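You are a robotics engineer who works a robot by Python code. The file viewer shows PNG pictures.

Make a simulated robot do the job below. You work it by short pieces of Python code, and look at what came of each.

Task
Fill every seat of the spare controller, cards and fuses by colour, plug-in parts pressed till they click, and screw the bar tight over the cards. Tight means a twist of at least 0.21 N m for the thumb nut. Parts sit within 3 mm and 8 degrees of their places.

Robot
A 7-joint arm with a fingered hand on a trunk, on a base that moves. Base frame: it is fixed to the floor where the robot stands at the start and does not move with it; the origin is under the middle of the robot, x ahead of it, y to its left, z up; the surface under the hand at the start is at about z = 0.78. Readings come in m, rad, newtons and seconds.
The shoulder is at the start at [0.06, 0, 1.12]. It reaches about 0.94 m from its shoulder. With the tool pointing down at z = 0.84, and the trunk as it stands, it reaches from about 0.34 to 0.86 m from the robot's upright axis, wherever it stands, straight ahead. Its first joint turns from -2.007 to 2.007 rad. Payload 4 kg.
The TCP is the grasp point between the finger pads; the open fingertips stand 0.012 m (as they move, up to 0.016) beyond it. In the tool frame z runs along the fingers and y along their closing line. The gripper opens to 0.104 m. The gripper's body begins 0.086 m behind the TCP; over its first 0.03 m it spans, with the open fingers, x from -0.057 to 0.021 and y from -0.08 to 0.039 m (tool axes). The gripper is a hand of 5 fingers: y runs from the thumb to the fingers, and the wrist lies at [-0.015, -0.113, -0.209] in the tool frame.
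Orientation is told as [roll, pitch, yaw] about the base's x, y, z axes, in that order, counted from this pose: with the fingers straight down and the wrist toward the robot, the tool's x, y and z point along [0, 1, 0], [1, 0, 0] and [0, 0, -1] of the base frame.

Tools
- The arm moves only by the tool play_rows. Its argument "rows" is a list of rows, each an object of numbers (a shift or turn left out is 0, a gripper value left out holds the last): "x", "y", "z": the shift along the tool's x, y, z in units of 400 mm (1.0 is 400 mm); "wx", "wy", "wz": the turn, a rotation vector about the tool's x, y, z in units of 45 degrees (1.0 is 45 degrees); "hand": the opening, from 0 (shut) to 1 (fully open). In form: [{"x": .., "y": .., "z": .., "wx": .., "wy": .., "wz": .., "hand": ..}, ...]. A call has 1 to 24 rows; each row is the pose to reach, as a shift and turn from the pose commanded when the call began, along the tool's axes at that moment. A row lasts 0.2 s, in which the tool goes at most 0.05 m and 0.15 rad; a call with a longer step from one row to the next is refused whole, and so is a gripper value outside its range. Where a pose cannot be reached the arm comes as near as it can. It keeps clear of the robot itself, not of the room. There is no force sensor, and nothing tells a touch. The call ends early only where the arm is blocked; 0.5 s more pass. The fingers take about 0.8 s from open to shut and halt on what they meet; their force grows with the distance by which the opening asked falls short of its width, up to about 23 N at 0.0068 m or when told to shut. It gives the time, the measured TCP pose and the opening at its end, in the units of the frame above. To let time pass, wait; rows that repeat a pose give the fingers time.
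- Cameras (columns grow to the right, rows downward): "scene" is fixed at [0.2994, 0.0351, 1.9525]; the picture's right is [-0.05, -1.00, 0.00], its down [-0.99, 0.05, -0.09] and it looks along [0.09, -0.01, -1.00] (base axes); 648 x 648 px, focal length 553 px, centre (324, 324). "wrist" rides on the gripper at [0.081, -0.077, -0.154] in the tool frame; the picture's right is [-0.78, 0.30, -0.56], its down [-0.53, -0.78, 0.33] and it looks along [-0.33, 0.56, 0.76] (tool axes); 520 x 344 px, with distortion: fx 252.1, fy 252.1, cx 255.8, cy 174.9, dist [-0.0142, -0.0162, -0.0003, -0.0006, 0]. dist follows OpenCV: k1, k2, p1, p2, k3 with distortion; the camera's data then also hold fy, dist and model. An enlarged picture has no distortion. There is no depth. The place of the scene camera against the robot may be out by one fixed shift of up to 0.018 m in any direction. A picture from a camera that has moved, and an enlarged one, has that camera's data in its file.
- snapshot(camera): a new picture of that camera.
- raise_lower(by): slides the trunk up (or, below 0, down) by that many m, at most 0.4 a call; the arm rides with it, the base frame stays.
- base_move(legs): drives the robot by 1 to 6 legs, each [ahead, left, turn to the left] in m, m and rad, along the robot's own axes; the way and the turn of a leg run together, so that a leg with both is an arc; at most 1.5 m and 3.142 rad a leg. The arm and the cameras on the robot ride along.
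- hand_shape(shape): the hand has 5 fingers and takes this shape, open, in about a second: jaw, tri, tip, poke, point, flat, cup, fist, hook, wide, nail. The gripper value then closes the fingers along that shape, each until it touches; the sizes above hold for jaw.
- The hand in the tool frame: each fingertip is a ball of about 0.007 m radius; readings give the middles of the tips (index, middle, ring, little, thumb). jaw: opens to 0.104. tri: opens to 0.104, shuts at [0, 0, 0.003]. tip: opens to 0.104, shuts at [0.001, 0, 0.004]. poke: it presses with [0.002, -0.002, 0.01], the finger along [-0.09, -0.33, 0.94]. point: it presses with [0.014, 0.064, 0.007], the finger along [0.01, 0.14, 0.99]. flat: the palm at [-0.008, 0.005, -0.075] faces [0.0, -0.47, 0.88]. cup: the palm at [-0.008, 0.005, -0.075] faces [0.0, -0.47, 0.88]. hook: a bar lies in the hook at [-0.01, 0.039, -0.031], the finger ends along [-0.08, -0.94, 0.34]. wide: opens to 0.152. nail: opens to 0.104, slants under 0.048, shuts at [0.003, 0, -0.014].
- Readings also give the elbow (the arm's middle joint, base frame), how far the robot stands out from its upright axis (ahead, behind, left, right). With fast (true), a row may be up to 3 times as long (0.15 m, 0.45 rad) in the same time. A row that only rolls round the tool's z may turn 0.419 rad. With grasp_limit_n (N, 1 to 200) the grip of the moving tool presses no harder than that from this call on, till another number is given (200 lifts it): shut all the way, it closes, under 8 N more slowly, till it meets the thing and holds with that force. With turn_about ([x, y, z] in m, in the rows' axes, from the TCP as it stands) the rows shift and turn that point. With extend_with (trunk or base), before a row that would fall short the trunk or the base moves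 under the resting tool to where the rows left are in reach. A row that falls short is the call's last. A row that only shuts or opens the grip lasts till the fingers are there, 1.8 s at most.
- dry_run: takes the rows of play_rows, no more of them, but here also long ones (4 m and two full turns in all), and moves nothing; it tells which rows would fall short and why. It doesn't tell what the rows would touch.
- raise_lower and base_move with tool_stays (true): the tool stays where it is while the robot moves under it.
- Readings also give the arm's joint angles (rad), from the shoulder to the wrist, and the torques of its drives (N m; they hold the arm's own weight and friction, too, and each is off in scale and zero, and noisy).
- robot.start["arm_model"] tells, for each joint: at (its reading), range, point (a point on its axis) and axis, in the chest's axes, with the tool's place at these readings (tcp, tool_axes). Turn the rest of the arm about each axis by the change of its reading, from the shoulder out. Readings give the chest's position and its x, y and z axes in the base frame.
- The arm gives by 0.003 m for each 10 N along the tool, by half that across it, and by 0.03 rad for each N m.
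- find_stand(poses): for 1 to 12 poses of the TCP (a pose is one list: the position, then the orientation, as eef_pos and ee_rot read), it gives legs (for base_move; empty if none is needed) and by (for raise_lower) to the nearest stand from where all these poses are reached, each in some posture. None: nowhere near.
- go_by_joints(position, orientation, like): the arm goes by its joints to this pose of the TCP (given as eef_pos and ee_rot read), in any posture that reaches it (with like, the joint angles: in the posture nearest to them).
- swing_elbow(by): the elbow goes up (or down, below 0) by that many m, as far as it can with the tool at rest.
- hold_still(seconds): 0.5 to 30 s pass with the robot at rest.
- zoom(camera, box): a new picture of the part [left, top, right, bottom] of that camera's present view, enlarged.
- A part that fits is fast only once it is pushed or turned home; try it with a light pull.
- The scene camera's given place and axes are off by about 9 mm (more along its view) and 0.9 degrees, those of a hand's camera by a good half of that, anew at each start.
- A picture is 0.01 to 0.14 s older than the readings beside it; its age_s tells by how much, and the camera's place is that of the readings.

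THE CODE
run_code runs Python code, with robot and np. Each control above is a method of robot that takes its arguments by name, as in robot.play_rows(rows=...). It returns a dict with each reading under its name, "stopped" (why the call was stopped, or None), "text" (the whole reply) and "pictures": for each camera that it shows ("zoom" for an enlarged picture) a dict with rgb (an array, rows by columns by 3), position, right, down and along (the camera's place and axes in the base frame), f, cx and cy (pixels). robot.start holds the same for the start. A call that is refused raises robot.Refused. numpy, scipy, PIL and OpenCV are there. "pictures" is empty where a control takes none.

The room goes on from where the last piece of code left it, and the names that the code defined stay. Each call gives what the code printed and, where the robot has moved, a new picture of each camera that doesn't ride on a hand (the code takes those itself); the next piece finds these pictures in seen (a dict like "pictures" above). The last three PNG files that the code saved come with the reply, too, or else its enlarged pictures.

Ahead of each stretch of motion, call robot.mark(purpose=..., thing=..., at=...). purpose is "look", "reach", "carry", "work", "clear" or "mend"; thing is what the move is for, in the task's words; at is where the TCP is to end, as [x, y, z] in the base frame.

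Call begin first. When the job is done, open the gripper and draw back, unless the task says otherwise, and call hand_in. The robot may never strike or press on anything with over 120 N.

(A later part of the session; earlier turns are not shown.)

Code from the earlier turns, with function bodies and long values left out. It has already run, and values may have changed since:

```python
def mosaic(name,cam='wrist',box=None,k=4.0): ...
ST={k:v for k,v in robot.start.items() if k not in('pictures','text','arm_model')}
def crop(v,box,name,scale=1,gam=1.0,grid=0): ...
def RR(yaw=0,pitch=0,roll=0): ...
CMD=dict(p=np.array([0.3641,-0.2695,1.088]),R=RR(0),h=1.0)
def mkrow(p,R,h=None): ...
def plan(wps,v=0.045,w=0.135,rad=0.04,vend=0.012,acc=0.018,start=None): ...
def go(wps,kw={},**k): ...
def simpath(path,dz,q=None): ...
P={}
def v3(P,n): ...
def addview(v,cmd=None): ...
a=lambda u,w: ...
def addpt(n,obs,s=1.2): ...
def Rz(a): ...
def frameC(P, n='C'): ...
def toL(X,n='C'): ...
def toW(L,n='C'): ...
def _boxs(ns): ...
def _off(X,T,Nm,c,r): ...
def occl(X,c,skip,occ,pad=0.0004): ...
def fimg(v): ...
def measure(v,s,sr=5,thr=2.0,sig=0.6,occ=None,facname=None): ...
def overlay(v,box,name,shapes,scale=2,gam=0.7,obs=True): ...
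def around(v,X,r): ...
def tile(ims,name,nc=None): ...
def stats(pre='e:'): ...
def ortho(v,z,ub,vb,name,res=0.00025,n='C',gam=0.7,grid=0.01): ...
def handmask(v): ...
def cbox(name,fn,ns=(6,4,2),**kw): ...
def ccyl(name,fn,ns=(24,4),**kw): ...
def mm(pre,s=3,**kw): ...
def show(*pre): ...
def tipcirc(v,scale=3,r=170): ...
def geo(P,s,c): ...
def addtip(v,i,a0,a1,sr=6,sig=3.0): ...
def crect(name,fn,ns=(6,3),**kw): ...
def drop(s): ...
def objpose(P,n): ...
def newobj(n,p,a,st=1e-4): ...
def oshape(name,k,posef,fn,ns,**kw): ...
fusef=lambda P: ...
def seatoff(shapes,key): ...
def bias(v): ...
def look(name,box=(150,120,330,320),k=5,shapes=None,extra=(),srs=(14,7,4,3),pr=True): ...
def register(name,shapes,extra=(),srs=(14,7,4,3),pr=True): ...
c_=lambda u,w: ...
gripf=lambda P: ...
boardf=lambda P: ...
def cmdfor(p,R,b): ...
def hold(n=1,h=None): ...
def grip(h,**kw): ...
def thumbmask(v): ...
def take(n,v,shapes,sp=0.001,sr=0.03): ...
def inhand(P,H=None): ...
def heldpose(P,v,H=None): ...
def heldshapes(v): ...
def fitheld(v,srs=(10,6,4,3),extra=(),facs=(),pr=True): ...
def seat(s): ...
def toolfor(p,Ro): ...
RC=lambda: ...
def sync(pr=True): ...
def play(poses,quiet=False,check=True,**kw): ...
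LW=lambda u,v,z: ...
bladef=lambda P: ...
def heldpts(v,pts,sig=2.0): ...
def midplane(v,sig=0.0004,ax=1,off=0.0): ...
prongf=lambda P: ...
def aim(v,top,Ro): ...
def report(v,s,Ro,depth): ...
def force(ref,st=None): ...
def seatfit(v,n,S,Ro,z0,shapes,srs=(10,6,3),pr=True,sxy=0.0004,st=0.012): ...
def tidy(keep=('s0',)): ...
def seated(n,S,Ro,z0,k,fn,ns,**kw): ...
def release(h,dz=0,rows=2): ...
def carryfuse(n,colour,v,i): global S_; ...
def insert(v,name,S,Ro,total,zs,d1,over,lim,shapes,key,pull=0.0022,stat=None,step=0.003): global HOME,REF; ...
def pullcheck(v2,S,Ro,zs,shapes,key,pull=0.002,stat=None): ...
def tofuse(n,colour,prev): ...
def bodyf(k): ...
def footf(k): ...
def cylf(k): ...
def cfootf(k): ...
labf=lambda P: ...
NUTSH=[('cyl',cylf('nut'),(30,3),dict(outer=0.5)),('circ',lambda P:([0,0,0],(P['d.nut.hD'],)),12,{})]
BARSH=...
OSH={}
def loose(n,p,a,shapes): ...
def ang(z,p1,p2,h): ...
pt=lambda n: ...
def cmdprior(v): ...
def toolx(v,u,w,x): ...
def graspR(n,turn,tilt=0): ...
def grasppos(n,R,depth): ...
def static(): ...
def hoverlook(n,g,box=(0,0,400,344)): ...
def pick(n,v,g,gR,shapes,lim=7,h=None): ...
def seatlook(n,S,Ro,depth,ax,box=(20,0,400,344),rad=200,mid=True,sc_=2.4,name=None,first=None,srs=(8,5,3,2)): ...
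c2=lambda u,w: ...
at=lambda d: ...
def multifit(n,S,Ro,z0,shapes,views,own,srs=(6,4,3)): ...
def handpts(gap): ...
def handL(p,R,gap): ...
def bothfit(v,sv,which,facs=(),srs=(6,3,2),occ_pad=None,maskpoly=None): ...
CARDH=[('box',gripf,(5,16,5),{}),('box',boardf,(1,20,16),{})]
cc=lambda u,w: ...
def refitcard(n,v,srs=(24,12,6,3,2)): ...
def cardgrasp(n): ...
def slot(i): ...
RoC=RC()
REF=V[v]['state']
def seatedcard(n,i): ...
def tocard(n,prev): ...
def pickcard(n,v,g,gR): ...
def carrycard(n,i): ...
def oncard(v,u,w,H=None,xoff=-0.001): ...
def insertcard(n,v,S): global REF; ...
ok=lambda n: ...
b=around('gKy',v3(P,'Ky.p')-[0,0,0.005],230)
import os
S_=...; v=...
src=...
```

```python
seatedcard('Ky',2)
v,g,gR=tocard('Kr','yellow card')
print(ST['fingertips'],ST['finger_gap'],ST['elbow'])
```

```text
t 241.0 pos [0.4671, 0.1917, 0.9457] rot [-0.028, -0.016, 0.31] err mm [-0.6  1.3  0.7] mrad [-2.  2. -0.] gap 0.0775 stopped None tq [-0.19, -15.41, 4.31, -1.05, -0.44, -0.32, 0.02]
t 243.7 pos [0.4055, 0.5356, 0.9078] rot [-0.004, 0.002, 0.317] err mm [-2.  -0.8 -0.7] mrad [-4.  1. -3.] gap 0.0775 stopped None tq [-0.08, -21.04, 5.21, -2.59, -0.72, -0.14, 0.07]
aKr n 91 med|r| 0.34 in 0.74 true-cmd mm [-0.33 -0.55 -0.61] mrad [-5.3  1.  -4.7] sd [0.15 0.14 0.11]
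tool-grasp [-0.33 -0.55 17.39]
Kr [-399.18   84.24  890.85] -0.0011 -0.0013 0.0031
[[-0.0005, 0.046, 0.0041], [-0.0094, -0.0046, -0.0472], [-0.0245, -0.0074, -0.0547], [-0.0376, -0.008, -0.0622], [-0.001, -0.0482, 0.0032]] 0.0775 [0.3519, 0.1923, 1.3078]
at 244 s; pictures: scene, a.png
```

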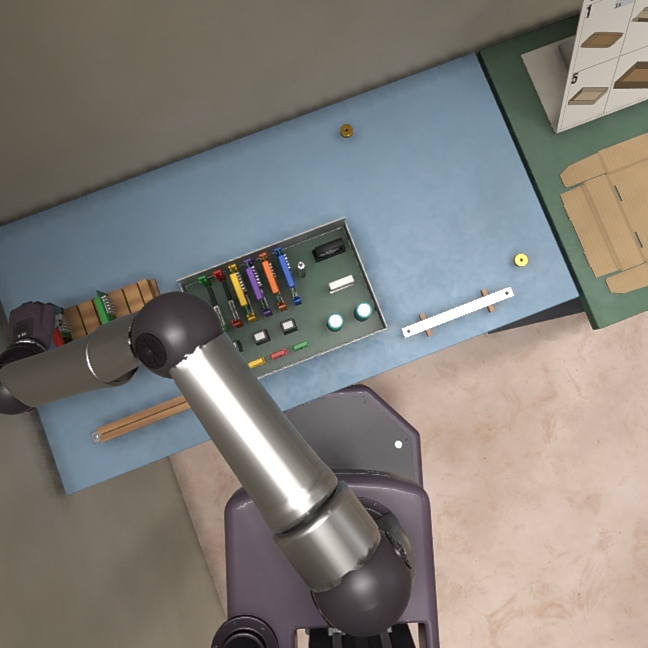

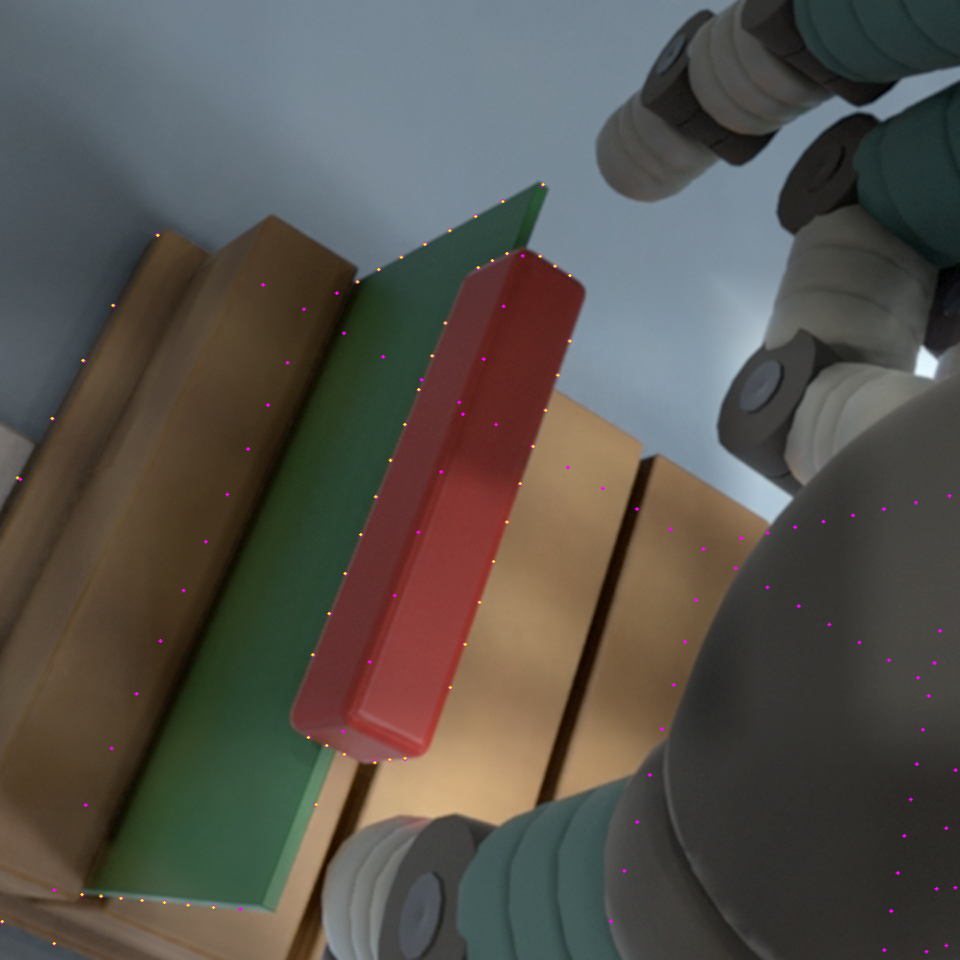

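```python
v=pickcard('Kr',v,g,gR);print(ST['finger_gap'])
if ok('Kr'):
    S_,v=carrycard('Kr',1)
```

```text
t 244.5 pos [0.4081, 0.5363, 0.8909] rot [0.003, 0.0, 0.327] err mm [ 0.2 -0.8 -0.2] mrad [-2.  2.  2.] gap 0.0775 stopped None tq [-0.39, -21.16, 4.75, -2.84, -0.72, -0.15, 0.12]
t 246.1 pos [0.4082, 0.5364, 0.8908] rot [0.003, 0.0, 0.327] err mm [ 0.3 -0.7 -0.3] mrad [-2.  2.  2.] gap 0.0593 stopped None tq [-0.1, -21.18, 5.19, -2.49, -0.73, -0.19, 0.12]
tips [-0.0007, 0.0376, 0.0042] [-0.0086, -0.004, -0.0537] [-0.0006, -0.0367, 0.0024]
gKr n 38 med|r| 0.23 in 0.79 true-cmd mm [ 0.61 -0.04 -0.77] mrad [-1.6  3.1 -0.3] sd [0.39 0.65 0.29]
held n 73 med|r| 0.17 in 0.90 p [-0.47  0.75  0.43] r [20. 15.  8.] sd [0.07 0.08 0.13] [2. 2. 1.]
0.0593
t 249.8 pos [0.4589, 0.2162, 0.9497] rot [-0.017, -0.023, 0.327] err mm [0.1 0.6 0.9] mrad [-2. -1. -2.] gap 0.0595 stopped None tq [-0.55, -14.97, 4.88, -0.8, -0.67, -0.47, 0.12]
hKr n 263 med|r| 0.40 in 0.87 true-cmd mm [0.19 1.08 0.07] mrad [-1.1  0.4 -0.3] sd [0.1  0.08 0.06]
held n 94 med|r| 0.39 in 0.95 p [-0.24  0.04  0.02] r [-2. 19. 13.] sd [0.07 0.07 0.12] [1. 1. 1.]
top-seat [ -1.17  -1.06 142.87] rot(u,v,z) mrad [21.  3. -6.] foot [-1.4   0.76 56.09]
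[[-0.0007, 0.0376, 0.0042], [-0.0092, -0.0032, -0.0591], [-0.0247, -0.0043, -0.0666], [-0.0368, -0.006, -0.0701], [-0.0006, -0.0367, 0.0024]]
at 250 s; pictures: scene, b.png
```

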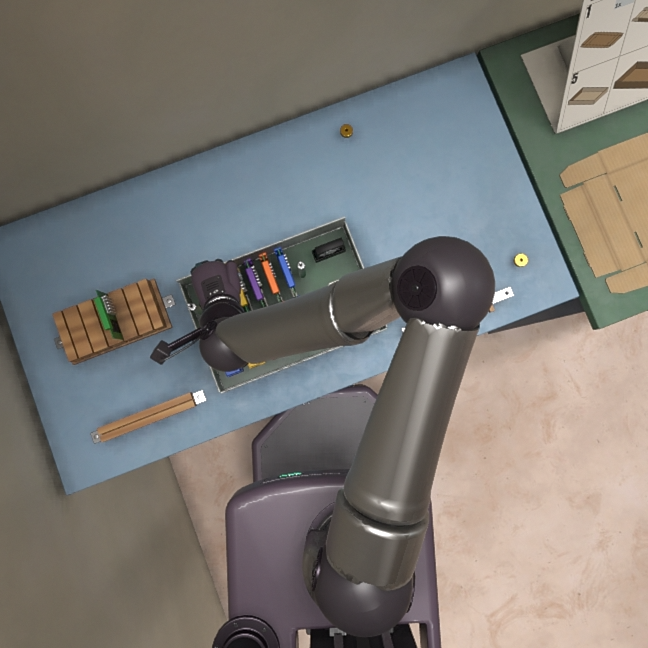

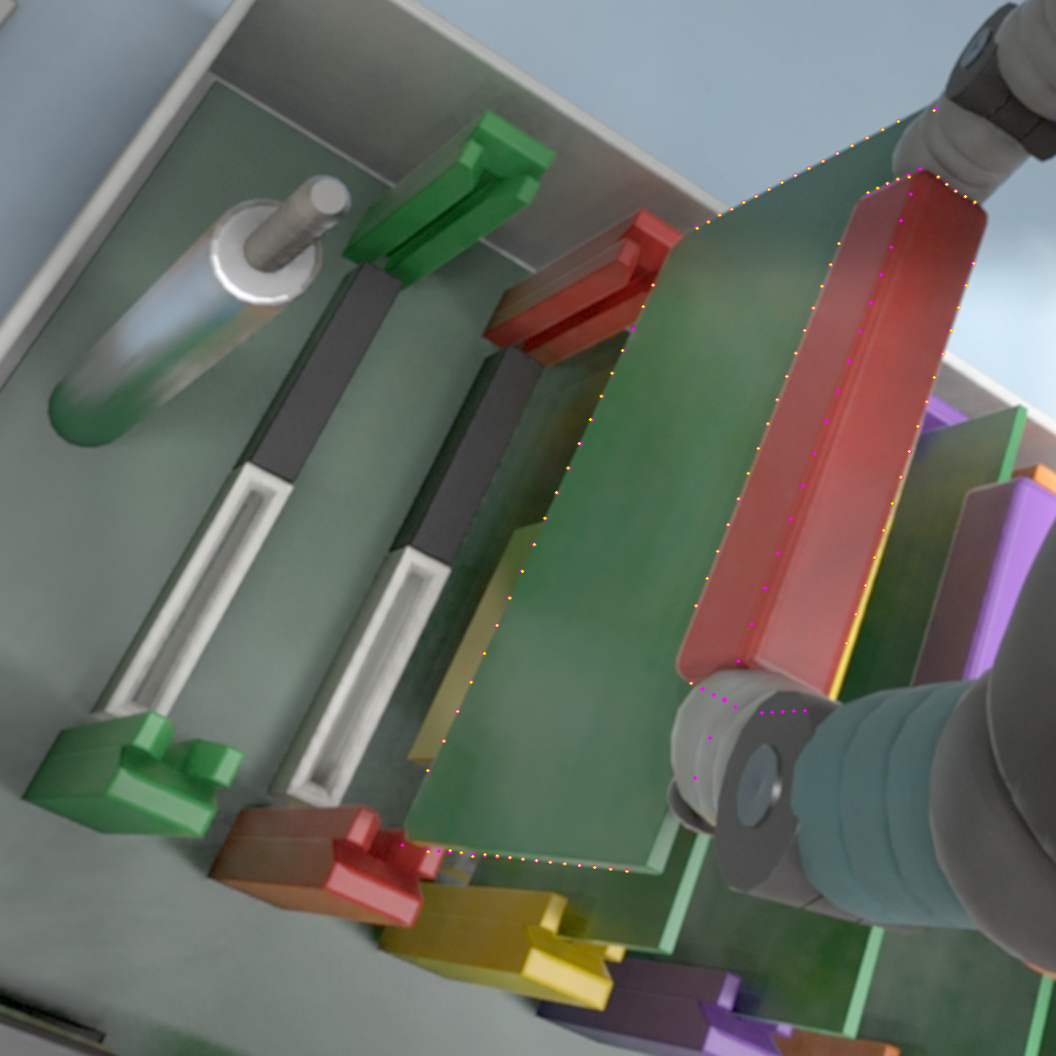

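```python
v2=insertcard('Kr',v,S_)
```

```text
t 252.4 pos [0.4599, 0.2146, 0.9017] rot [-0.016, -0.004, 0.34] err mm [-0.2 -0.5  2.8] mrad [ 2. -1.  5.] gap 0.0593 stopped None tq [-0.41, -13.71, 3.19, -0.58, -0.11, -0.34, 0.03]
F [ 0.46  0.87  4.39  0.02 -0.04 -0.01]
t 253.7 pos [0.461, 0.2158, 0.8926] rot [-0.016, -0.006, 0.34] err mm [0.9 0.7 8.7] mrad [ 3. -3.  5.] gap 0.0555 stopped None tq [-0.41, -10.05, -0.31, 0.37, 0.7, 0.26, -0.16]
F [ 1.18  0.96 15.25  0.01 -0.02 -0.12] [0.0005, 0.0357, 0.0046] [-0.0001, -0.0362, 0.0019]
pKr n 155 med|r| 0.41 in 0.88 true-cmd mm [0.86 1.2  8.24] mrad [ 2.5 -3.5  4.2] sd [0.12 0.06 0.06]
seatfit PKr 83 med 0.49 in 0.73 top-seat [-0.08 -0.08 89.13] sdz 0.12 tilt 0.006 0.005 yaw 0.01
t 254.3 pos [0.4611, 0.2146, 0.8935] rot [-0.019, -0.002, 0.337] err mm [ 1.  -0.5 -2. ] mrad [-2. -0.  2.] gap 0.0557 stopped None tq [0.45, -17.27, 5.74, 1.14, -0.6, -0.54, 0.04]
pull F [ 4.6  3.6 -9.4]
qKr n 153 med|r| 0.40 in 0.86 true-cmd mm [ 0.6   0.59 -1.75] mrad [-0.3 -1.7  2.9] sd [0.12 0.07 0.07]
seatfit PKr 83 med 0.57 in 0.72 top-seat [-0.03 -0.01 88.9 ] sdz 0.14 tilt 0.005 0.006 yaw 0.011
(np.float64(0.08890399764686363), array([ 4.5958,  3.5806, -9.3714, -0.07  , -0.0631, -0.0948]))
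at 254 s; pictures: scene, b.png, c.png
```

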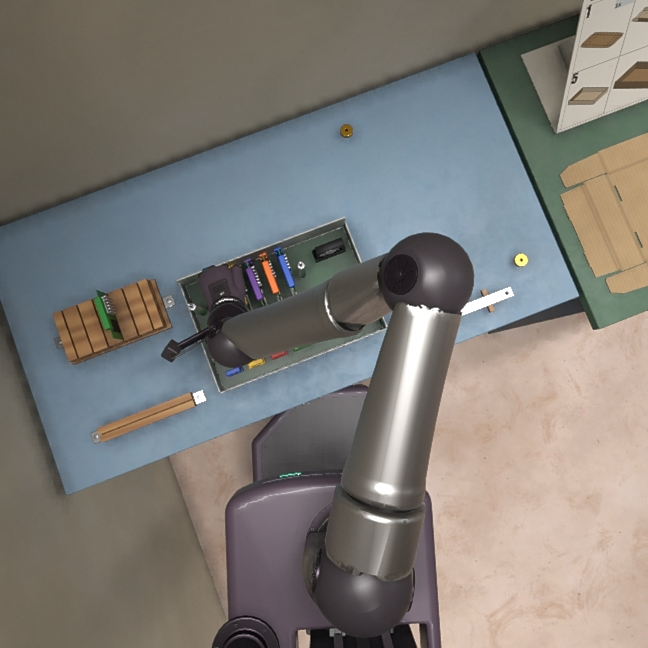

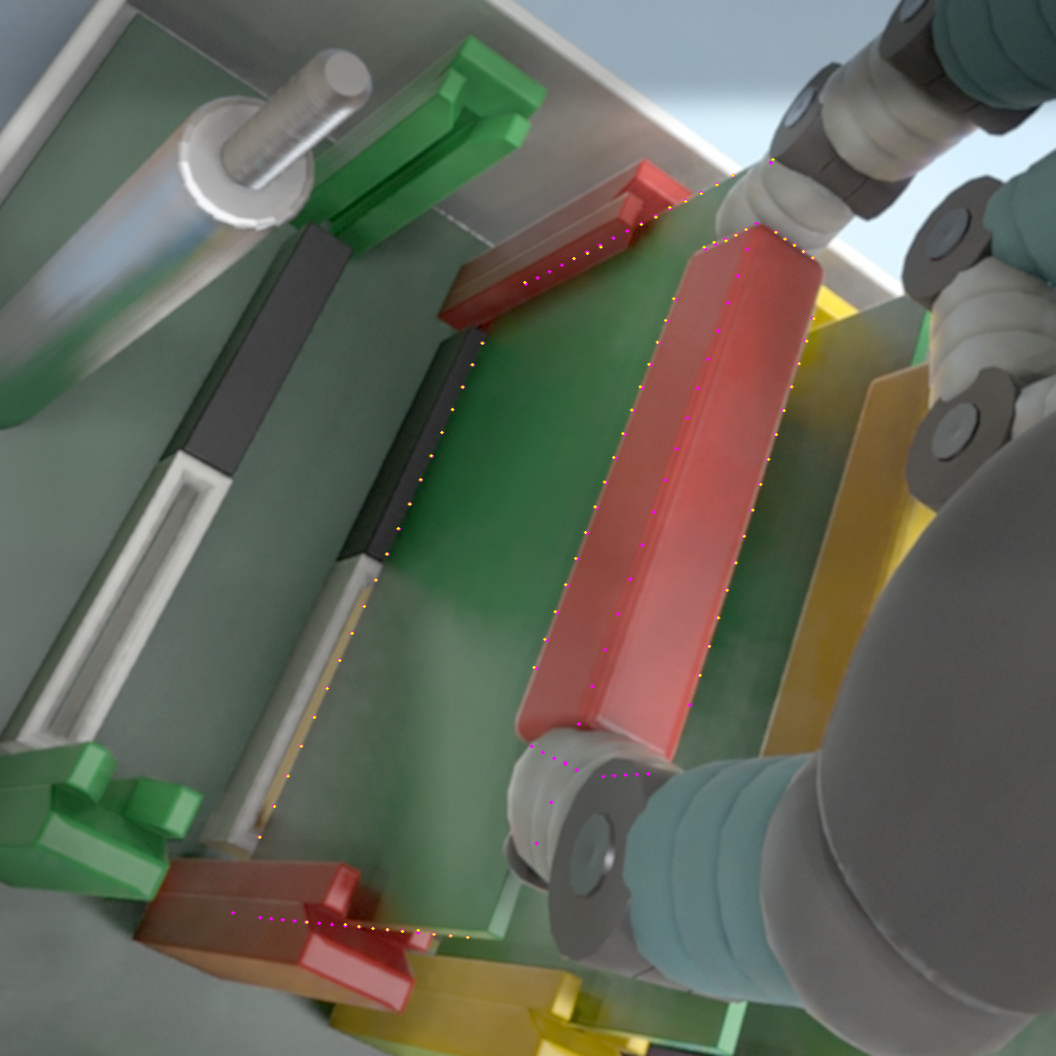

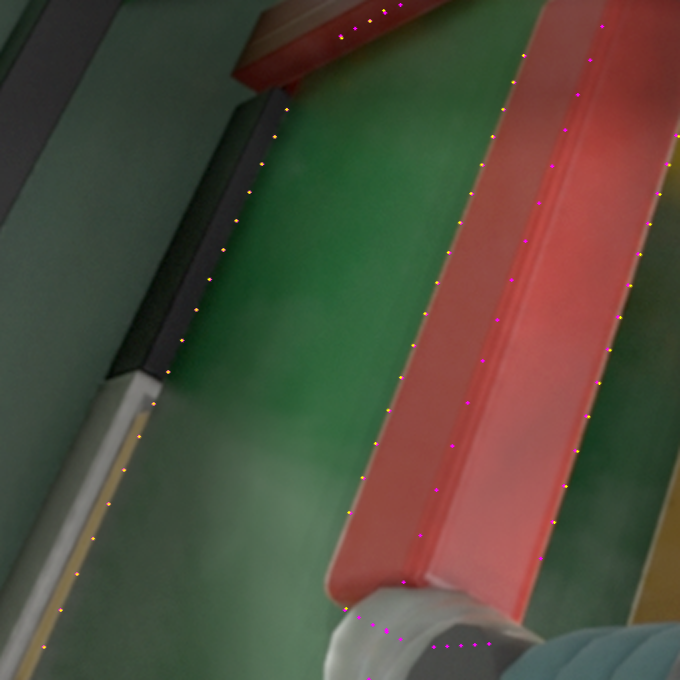

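```python
seatedcard('Kr',1)
v,g,gR=tocard('Kg','red card')
print(ST['fingertips'],ST['finger_gap'],ST['elbow'])
```

```text
t 255.9 pos [0.4615, 0.2198, 0.9443] rot [-0.019, -0.002, 0.337] err mm [ 2.7  0.9 -0.7] mrad [-2. -0.  2.] gap 0.076 stopped None tq [0.09, -15.78, 5.0, -0.7, -0.48, -0.25, 0.08]
t 258.2 pos [0.4367, 0.4462, 0.909] rot [-0.001, 0.004, 0.32] err mm [-0.9  0.8  0.5] mrad [-2.  3.  0.] gap 0.0758 stopped None tq [-0.41, -19.14, 5.56, -1.62, -0.73, -0.27, 0.09]
aKg n 101 med|r| 0.32 in 0.89 true-cmd mm [ 0.39  0.61 -0.73] mrad [-2.   4.4 -1.1] sd [0.14 0.09 0.07]
tool-grasp [ 0.39  0.61 17.27]
Kg [-303.2    84.3   890.65] -0.0003 -0.0019 0.0044
[[-0.0001, 0.0469, 0.0035], [-0.0094, -0.0038, -0.0475], [-0.0255, -0.0063, -0.0561], [-0.0369, -0.0082, -0.0619], [0.0002, -0.0466, 0.0027]] 0.0758 [0.3924, 0.1156, 1.3205]
at 258 s; pictures: scene, a.png
```

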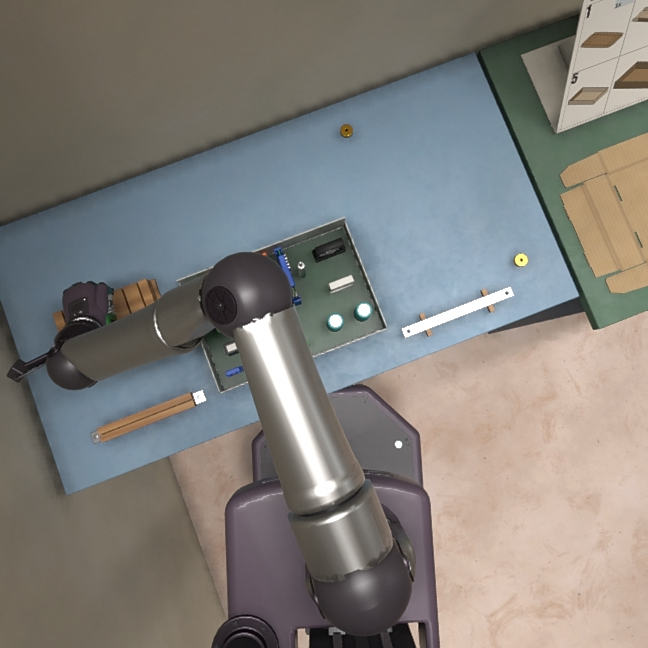

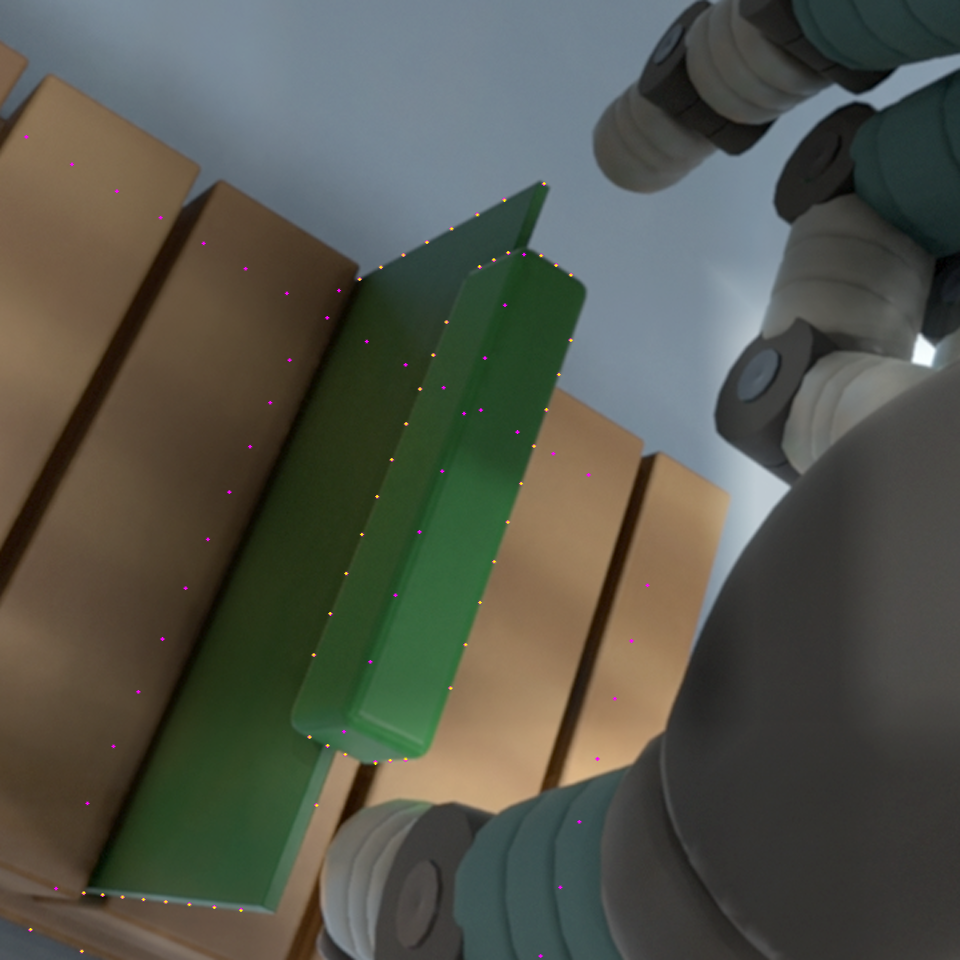

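```python
v=pickcard('Kg',v,g,gR);print(ST['finger_gap'])
if ok('Kg'):
    S_,v=carrycard('Kg',0)
```

```text
t 259.0 pos [0.4379, 0.4443, 0.8899] rot [-0.003, 0.004, 0.321] err mm [ 0.5 -0.5 -1.1] mrad [-6.  7.  0.] gap 0.0758 stopped None tq [-0.12, -19.07, 5.41, -1.82, -0.7, -0.25, 0.11]
t 260.4 pos [0.4378, 0.4444, 0.8901] rot [-0.001, 0.004, 0.321] err mm [ 0.4 -0.4 -0.9] mrad [-4.  8.  0.] gap 0.0602 stopped None tq [-0.14, -19.83, 5.45, -1.75, -0.55, -0.25, 0.03]
tips [0.0, 0.0369, 0.004] [-0.0084, -0.0038, -0.0531] [-0.0003, -0.0361, 0.0031]
gKg n 45 med|r| 0.20 in 0.93 true-cmd mm [ 0.87 -0.18  0.11] mrad [-1.7  6.3 -0.9] sd [0.54 0.65 0.57]
held n 87 med|r| 0.40 in 0.76 p [ 0.79 -0.13  0.57] r [-17. -27.  -6.] sd [0.07 0.07 0.13] [1. 1. 1.]
0.0602
t 263.5 pos [0.4503, 0.2439, 0.949] rot [0.023, 0.016, 0.315] err mm [ 0.4 -1.2  0.1] mrad [-5.  2.  1.] gap 0.0583 stopped None tq [0.29, -15.09, 6.09, -0.86, -0.65, -0.29, 0.05]
hKg n 188 med|r| 0.34 in 0.88 true-cmd mm [ 0.68 -0.99 -0.21] mrad [-2.5  5.5 -0.3] sd [0.17 0.11 0.11]
held n 95 med|r| 0.34 in 0.88 p [0.44 0.07 0.41] r [-3. 14. -2.] sd [0.07 0.07 0.13] [1. 1. 1.]
top-seat [  1.55  -0.32 142.36] rot(u,v,z) mrad [-20.  41.  -5.] foot [-1.98 -2.04 55.64]
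[[0.0, 0.0369, 0.004], [-0.009, -0.0025, -0.0587], [-0.0252, -0.005, -0.0651], [-0.0366, -0.006, -0.07], [-0.0003, -0.0361, 0.0031]]
at 264 s; pictures: scene, b.png
```

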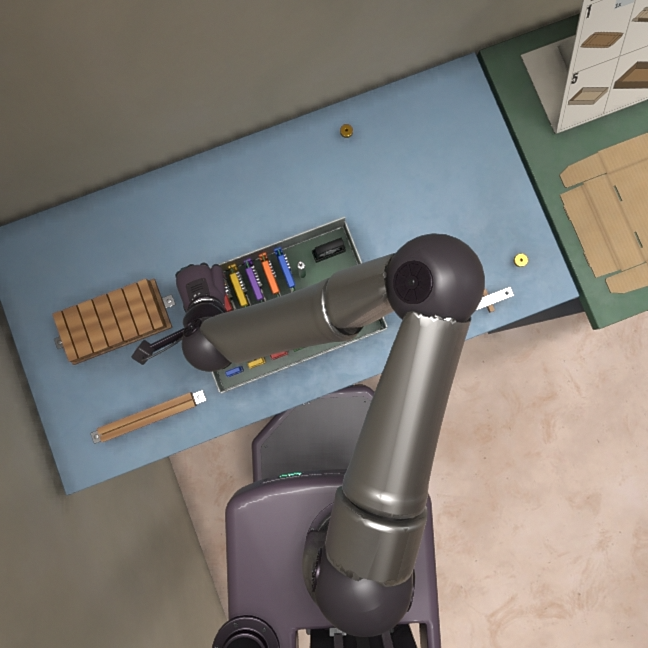

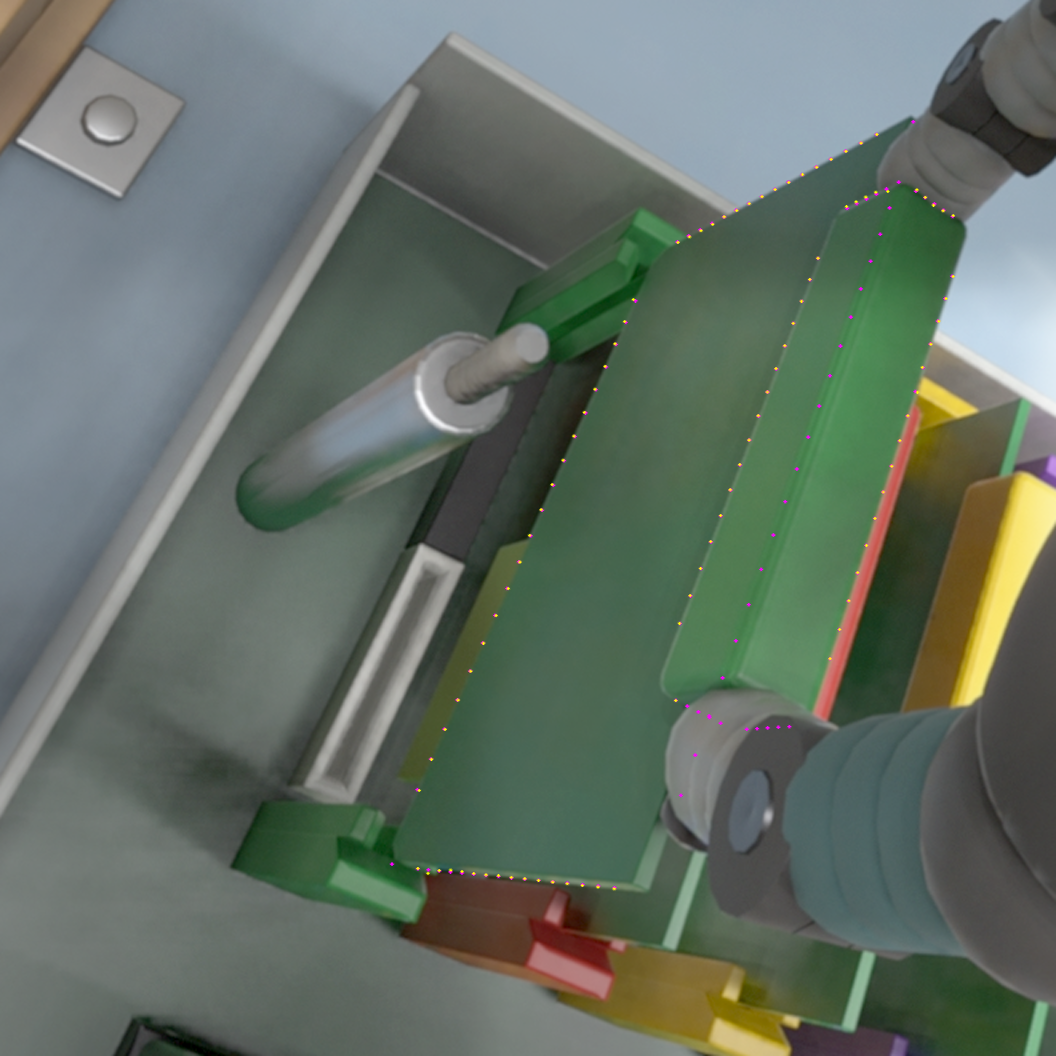

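```python
v2=insertcard('Kg',v,S_)
```

```text
t 266.1 pos [0.4506, 0.2472, 0.9029] rot [-0.015, -0.004, 0.313] err mm [1.  0.3 3.3] mrad [-3.  3. -6.] gap 0.058 stopped None tq [-0.2, -14.21, 3.26, 0.35, -0.14, 0.05, 0.04]
F [ 1.01  0.51  5.78 -0.09  0.05 -0.03]
t 267.3 pos [0.4494, 0.2458, 0.8931] rot [-0.013, -0.008, 0.317] err mm [-0.2 -1.1  8.5] mrad [ 0. -0. -2.] gap 0.0568 stopped None tq [-0.94, -10.08, 0.13, 0.32, 0.72, 0.56, -0.07]
F [ 0.48 -0.66 17.76 -0.02  0.08 -0.02] [0.0001, 0.0363, 0.0038] [-0.0011, -0.0371, 0.0034]
pKg n 97 med|r| 0.36 in 0.94 true-cmd mm [0.09 0.47 8.07] mrad [ 0.8 -0.5 -1. ] sd [0.16 0.09 0.08]
seatfit PKg 76 med 0.34 in 0.67 top-seat [-1.23 -0.47 89.41] sdz 0.12 tilt -0.004 -0.006 yaw -0.002
t 268.0 pos [0.4501, 0.2467, 0.8944] rot [-0.014, -0.001, 0.318] err mm [ 0.5 -0.2 -1.6] mrad [-3.  6. -1.] gap 0.0568 stopped None tq [-0.93, -16.51, 6.62, 0.5, -1.0, -0.19, 0.23]
pull F [ 1.8 -0.3 -3.9]
qKg n 94 med|r| 0.43 in 0.93 true-cmd mm [ 0.32  0.35 -1.49] mrad [-3.1  3.2 -1. ] sd [0.17 0.09 0.08]
seatfit PKg 79 med 0.39 in 0.67 top-seat [-0.9  -0.49 88.87] sdz 0.13 tilt -0.001 -0.009 yaw 0.002
(np.float64(0.08887341481368183), array([ 1.7553, -0.3131, -3.9125, -0.0844,  0.1166,  0.0652]))
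at 268 s; pictures: scene, b.png, c.png
```

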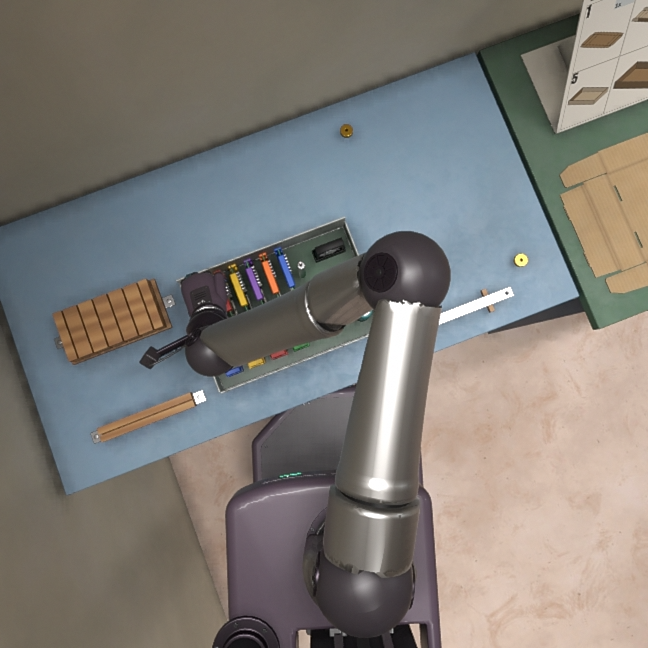

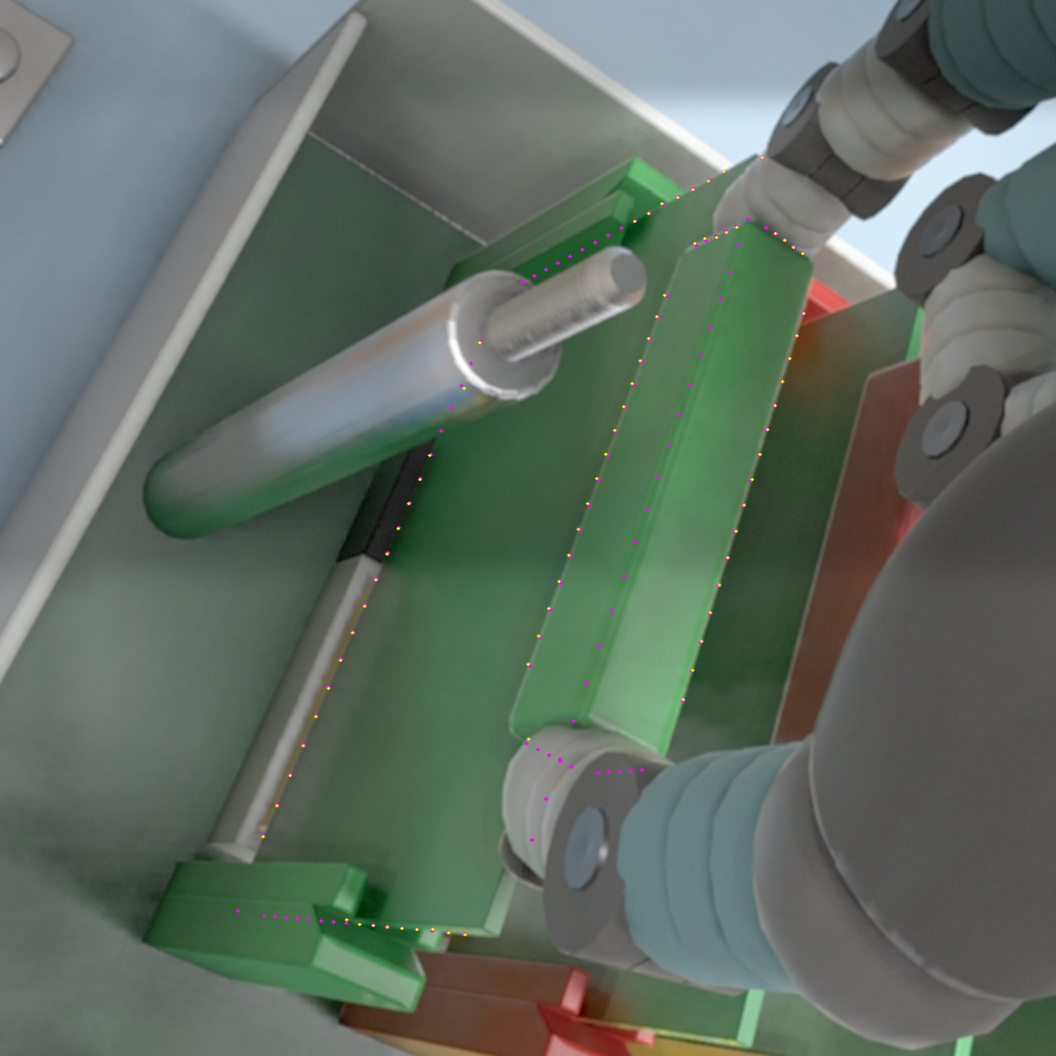

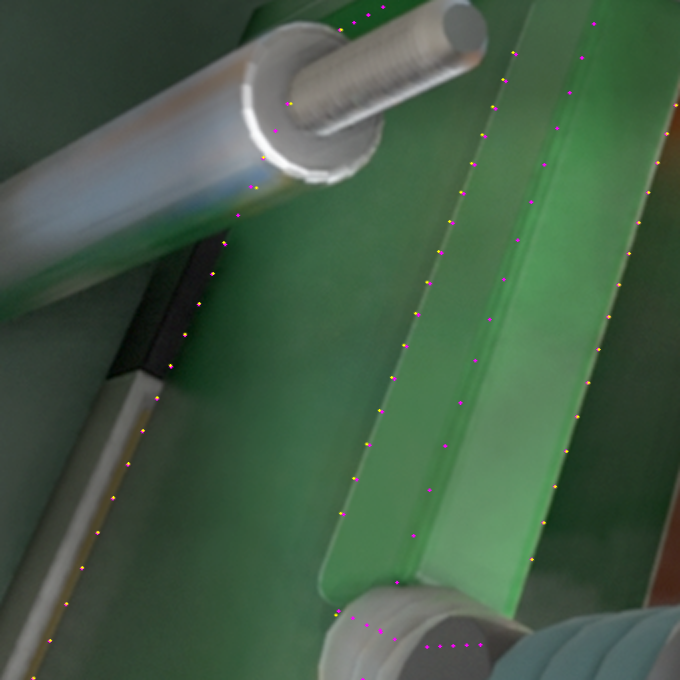

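```python
play([(CMD['p']+[0,0,0.0016],CMD['R'].copy(),0)]);F=force(REF);print('pull F',F[:3].round(1))
look('q2Kg',(40,20,330,320),4,static());hs=seatfit('q2Kg','PKg',S_,RoC,0.089,CARDH)
```

```text
t 268.6 pos [0.4502, 0.2464, 0.8958] rot [-0.014, -0.001, 0.32] err mm [ 0.6 -0.5 -1.8] mrad [-3.  6.  1.] gap 0.057 stopped None tq [-0.17, -18.18, 8.11, 0.48, -1.35, -0.44, 0.25]
pull F [ 2.1  0.6 -9.6]
q2Kg n 99 med|r| 0.36 in 0.89 true-cmd mm [ 0.2   0.05 -2.35] mrad [-2.   3.2 -1.4] sd [0.17 0.09 0.08]
seatfit PKg 79 med 0.42 in 0.70 top-seat [-0.75 -0.43 88.64] sdz 0.14 tilt 0.0 -0.009 yaw 0.002
at 269 s; pictures: scene, 1999_zoom.png, 2000_zoom.png, 2001_zoom.png
```

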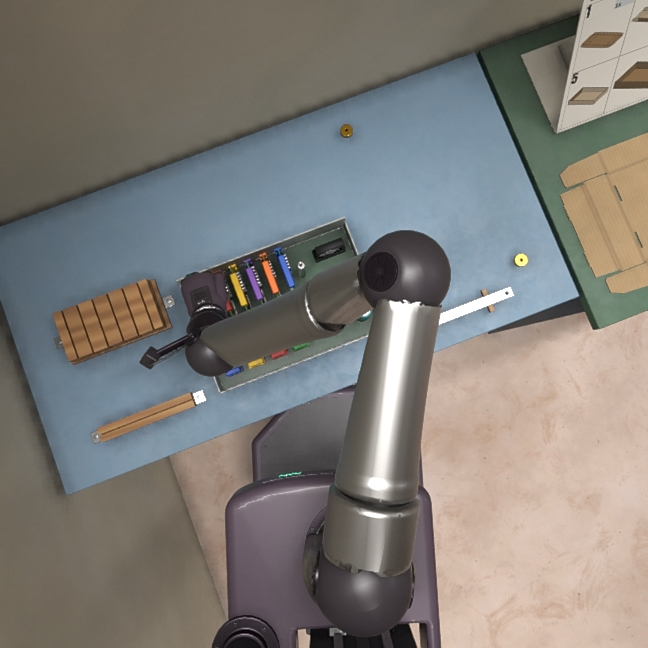

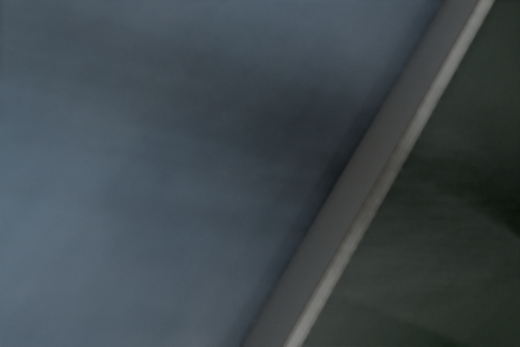

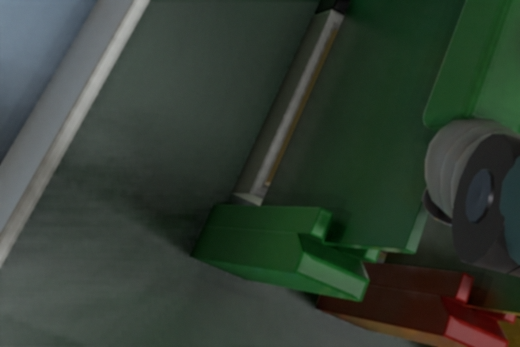

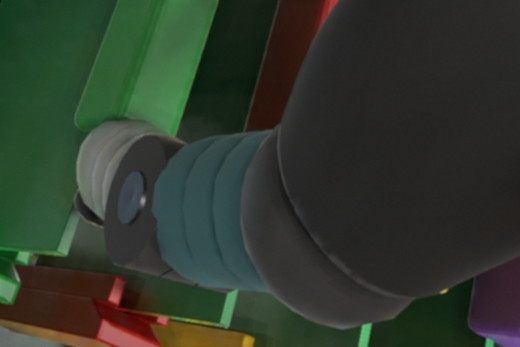

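```python
seatedcard('Kg',0)
am=robot.start['arm_model'];print(am)
print({k:ST[k] for k in ST})
print({k:round(P[k]*1000,2) for k in P if k.startswith('d.bar') or k.startswith('d.nut')})
for n in('BR','N1','N2'): print(n,v3(P,n+'.p'),toL(v3(P,n+'.p')),P[n+'.a'],OSH[n])
print(BARSH,NUTSH)
```

```text
{'at': [0.90181, 0.10716, -0.0843, 1.97117, 0.76271, 0.82816, -1.4481], 'range': [[-1.95477, 1.95477], [-0.31416, 2.70526], [-2.56563, 2.56563], [0.03491, 2.6529], [-2.86234, 2.86234], [-2.00713, 2.00713], [-3.00197, 3.00197]], 'point': [[0.0594, 0.0001, -0.0999], [0.0594, 0.0001, 0.0001], [0.0663, -0.0087, 0.1045], [0.0824, -0.0292, 0.3482], [0.1361, -0.1111, 0.2938], [0.2502, -0.2852, 0.1783], [0.2923, -0.2852, 0.1224]], 'axis': [[0.0006, -0.0001, -1.0], [0.7845, 0.6202, 0.0004], [0.0657, -0.0838, 0.9943], [0.8336, 0.5523, -0.0086], [0.4794, -0.7312, -0.4853], [0.7922, 0.1226, 0.5978], [0.6024, -0.0001, -0.7982]], 'slides': [False, False, False, False, False, False, False], 'tcp': [0.3638, -0.2702, -0.0309], 'tool_axes': [[-0.0001, 1.0, -0.0002], [1.0, 0.0001, 0.0007], [0.0007, -0.0002, -1.0]]}
{'stopped': None, 'time': 268.6, 'eef_pos': [0.4502, 0.2464, 0.8958], 'ee_rot': [-0.014, -0.001, 0.32], 'finger_gap': 0.057, 'shape': 'tip', 'fingertips': [[0.0001, 0.0363, 0.0038], [-0.009, -0.0025, -0.0587], [-0.0252, -0.005, -0.0651], [-0.0366, -0.006, -0.07], [-0.0005, -0.0369, 0.003]], 'joint angles': [0.178, 1.401, 0.867, 1.988, 0.625, -0.99, -1.159], 'joint torques': [-0.17, -18.18, 8.11, 0.48, -1.35, -0.44, 0.25], 'elbow': [0.4036, -0.0578, 1.3308], "joints allow a turn about the tool's z of": [4.014, -4.014], 'trunk travel left (down, up)': [-0.853, 0.137], 'robot x, y, heading': [0.0042, -0.0015, 0.001], 'stands out': [0.5, 0.276, 0.282, 0.276], 'chest position': [0.0068,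 0.0011, 1.2737], 'chest axes': [[1.0, 0.0013, -0.0022], [-0.0013, 1.0, -0.0011], [0.0022, 0.0011, 1.0]]}
{'d.nut.D': np.float64(25.0), 'd.nut.h': np.float64(11.0), 'd.nut.r': np.float64(0.5), 'd.nut.hD': np.float64(6.4), 'd.nut.fD': np.float64(16.0), 'd.nut.fh': np.float64(4.0), 'd.bar.l': np.float64(243.5), 'd.bar.w': np.float64(19.37), 'd.bar.h': np.float64(1.49), 'd.bar.hs': np.float64(220.35), 'd.bar.hD': np.float64(7.98)}
BR [ 0.4162 -0.2522  0.7978] [ 0.3525 -0.1551  0.7978] 0.3208337157817576 ['BR', 'BR_1', 'BR_2']
N1 [ 0.5199 -0.3943  0.7935] [ 0.52   -0.1014  0.7935] -0.14051799357675368 ['N1', 'N1_1']
N2 [ 0.8183 -0.0425  0.7939] [0.2799 0.2925 0.7939] 0.003485838319317693 ['N2', 'N2_1']
[('box', <function <lambda> at 0x7f02b52191c0>, (30, 5, 1), {}), ('circ', <function <lambda> at 0x7f02b521a3e0>, 14, {}), ('circ', <function <lambda> at 0x7f02b5219800>, 14, {})] [('cyl', <function cylf.<locals>.<lambda> at 0x7f02b5219760>, (30, 3), {'outer': 0.5}), ('circ', <function <lambda> at 0x7f02b5219a80>, 12, {})]
at 269 s; pictures: none, as the robot has not moved
```

```python
gR=RR(P['BR.a']);g=grasppos('BR',gR,0.0022);hv=g+[0,0,0.02]
st=(CMD['p']+[0,0,-0.003],CMD['R'],0.75);up=np.r_[st[0][:2],0.945]
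ps=plan([(up,st[1],0.75),(LW(90,0,0.965),gR,0.5),(LW(330,-140,0.93),gR,0.34),(hv+[0,0,0.04],gR,0.34),(hv,gR,0.34,0.02)],start=st,rad=0.06)
print(len(ps),g)
t=robot.dry_run(rows=[mkrow(p[0],p[1]) for p in ps[::max(1,len(ps)//20+1)]+[ps[-1]]])['text'];print(t[:1500])
simpath([(p[0],p[1]) for p in ps[::3]],0.15)
```

```text
17 [ 0.4163 -0.2524  0.7996]
every row is in reach
fingertips at the last pose, as now bent (base frame): [[0.45, -0.241, 0.816], [0.416, -0.262, 0.879], [0.419, -0.278, 0.885], [0.422, -0.289, 0.89], [0.381, -0.264, 0.817]]
[0.45 0.25 0.91] [ 0.17  1.32  0.87  2.    0.69 -0.95 -1.16] margin 0.65 err 0.000 0.000 elbow [ 0.39 -0.06  1.36]
[0.47 0.15 0.95] [ 0.45  1.12  0.85  2.15  0.64 -0.74 -1.21] margin 0.51 err 0.000 0.000 elbow [ 0.34 -0.14  1.42]
[0.47 0.02 0.96] [ 0.8   1.03  0.76  2.16  0.42 -0.44 -1.26] margin 0.49 err 0.000 0.000 elbow [ 0.27 -0.22  1.45]
[ 0.45 -0.11  0.94] [ 1.16  1.07  0.71  2.1   0.12 -0.19 -1.3 ] margin 0.55 err 0.000 0.000 elbow [ 0.18 -0.28  1.44]
[ 0.42 -0.23  0.91] [ 1.42  1.2   0.7   1.89 -0.06  0.08 -1.41] margin 0.53 err 0.000 0.000 elbow [ 0.11 -0.32  1.4 ]
[ 0.42 -0.25  0.83] [ 1.44  1.43  0.66  1.72 -0.15  0.08 -1.49] margin 0.51 err 0.000 0.000 elbow [ 0.1  -0.34  1.32]
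at 269 s; pictures: scene
```

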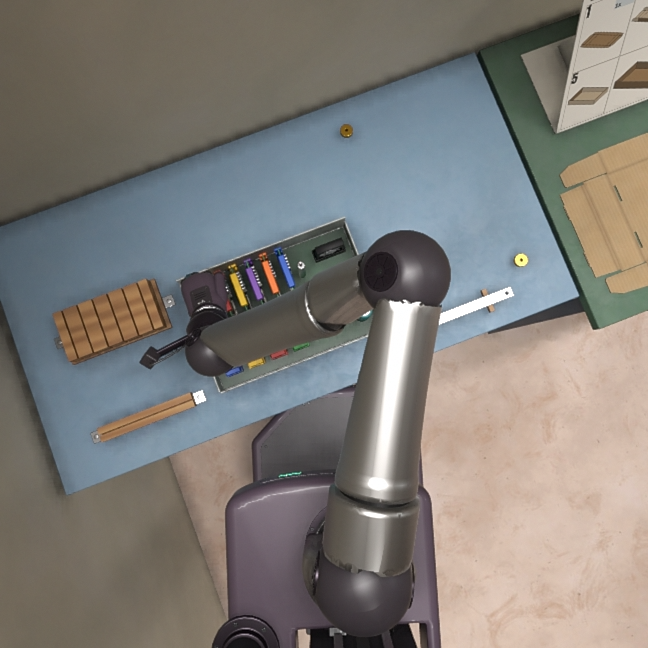

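```python
rel=release(0.75,-0.0035,2);st=rel[-1];up=np.r_[st[0][:2],0.945]
robot.mark(purpose='clear',thing='green card',at=up.tolist())
play(rel+plan([(up,st[1],0.75)],start=st,vend=0.02))
robot.mark(purpose='reach',thing='bar',at=g.tolist())
go([(LW(90,0,0.965),gR,0.5),(LW(335,-145,0.92),gR,0.34),(hv+[0,0,0.03],gR,0.34),(hv,gR,0.34,0.02)],rad=0.06)
v=hoverlook('BR',g,box=(0,0,420,344))
overlay(v,(0,0,1680,1376),'a.png',static(),0.8)
mosaic('sK','scene',[160,200,400,400],6);addview('sK');crop('sK',(0,0,1440,1200),'b.png',0.9)
print(ST['fingertips'],ST['finger_gap'])
```

```text
t 270.2 pos [0.4498, 0.2482, 0.9447] rot [-0.015, -0.006, 0.315] err mm [ 0.2  1.3 -0.3] mrad [-2.  1. -4.] gap 0.0771 stopped None tq [0.22, -16.24, 5.45, -0.07, -0.52, -0.24, 0.07]
t 274.7 pos [0.417, -0.2543, 0.8206] rot [-0.002, 0.0, 0.319] err mm [ 0.7 -1.9  1. ] mrad [-2. -1. -2.] gap 0.0376 stopped None tq [-0.67, -16.84, 4.99, -0.1, 0.11, 0.11, 0.11]
aBR n 63 med|r| 0.56 in 0.79 true-cmd mm [-1.38 -1.37  3.57] mrad [-2.9 -1.4 -5.7] sd [0.41 0.34 0.39]
tool-grasp [-1.38 -1.37 23.57]
[[0.0, 0.0246, 0.0039], [-0.0095, -0.0039, -0.0472], [-0.0253, -0.0069, -0.0547], [-0.0362, -0.0076, -0.0619], [0.001, -0.025, 0.0022]] 0.0376
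at 275 s; pictures: scene, a.png, b.png
```

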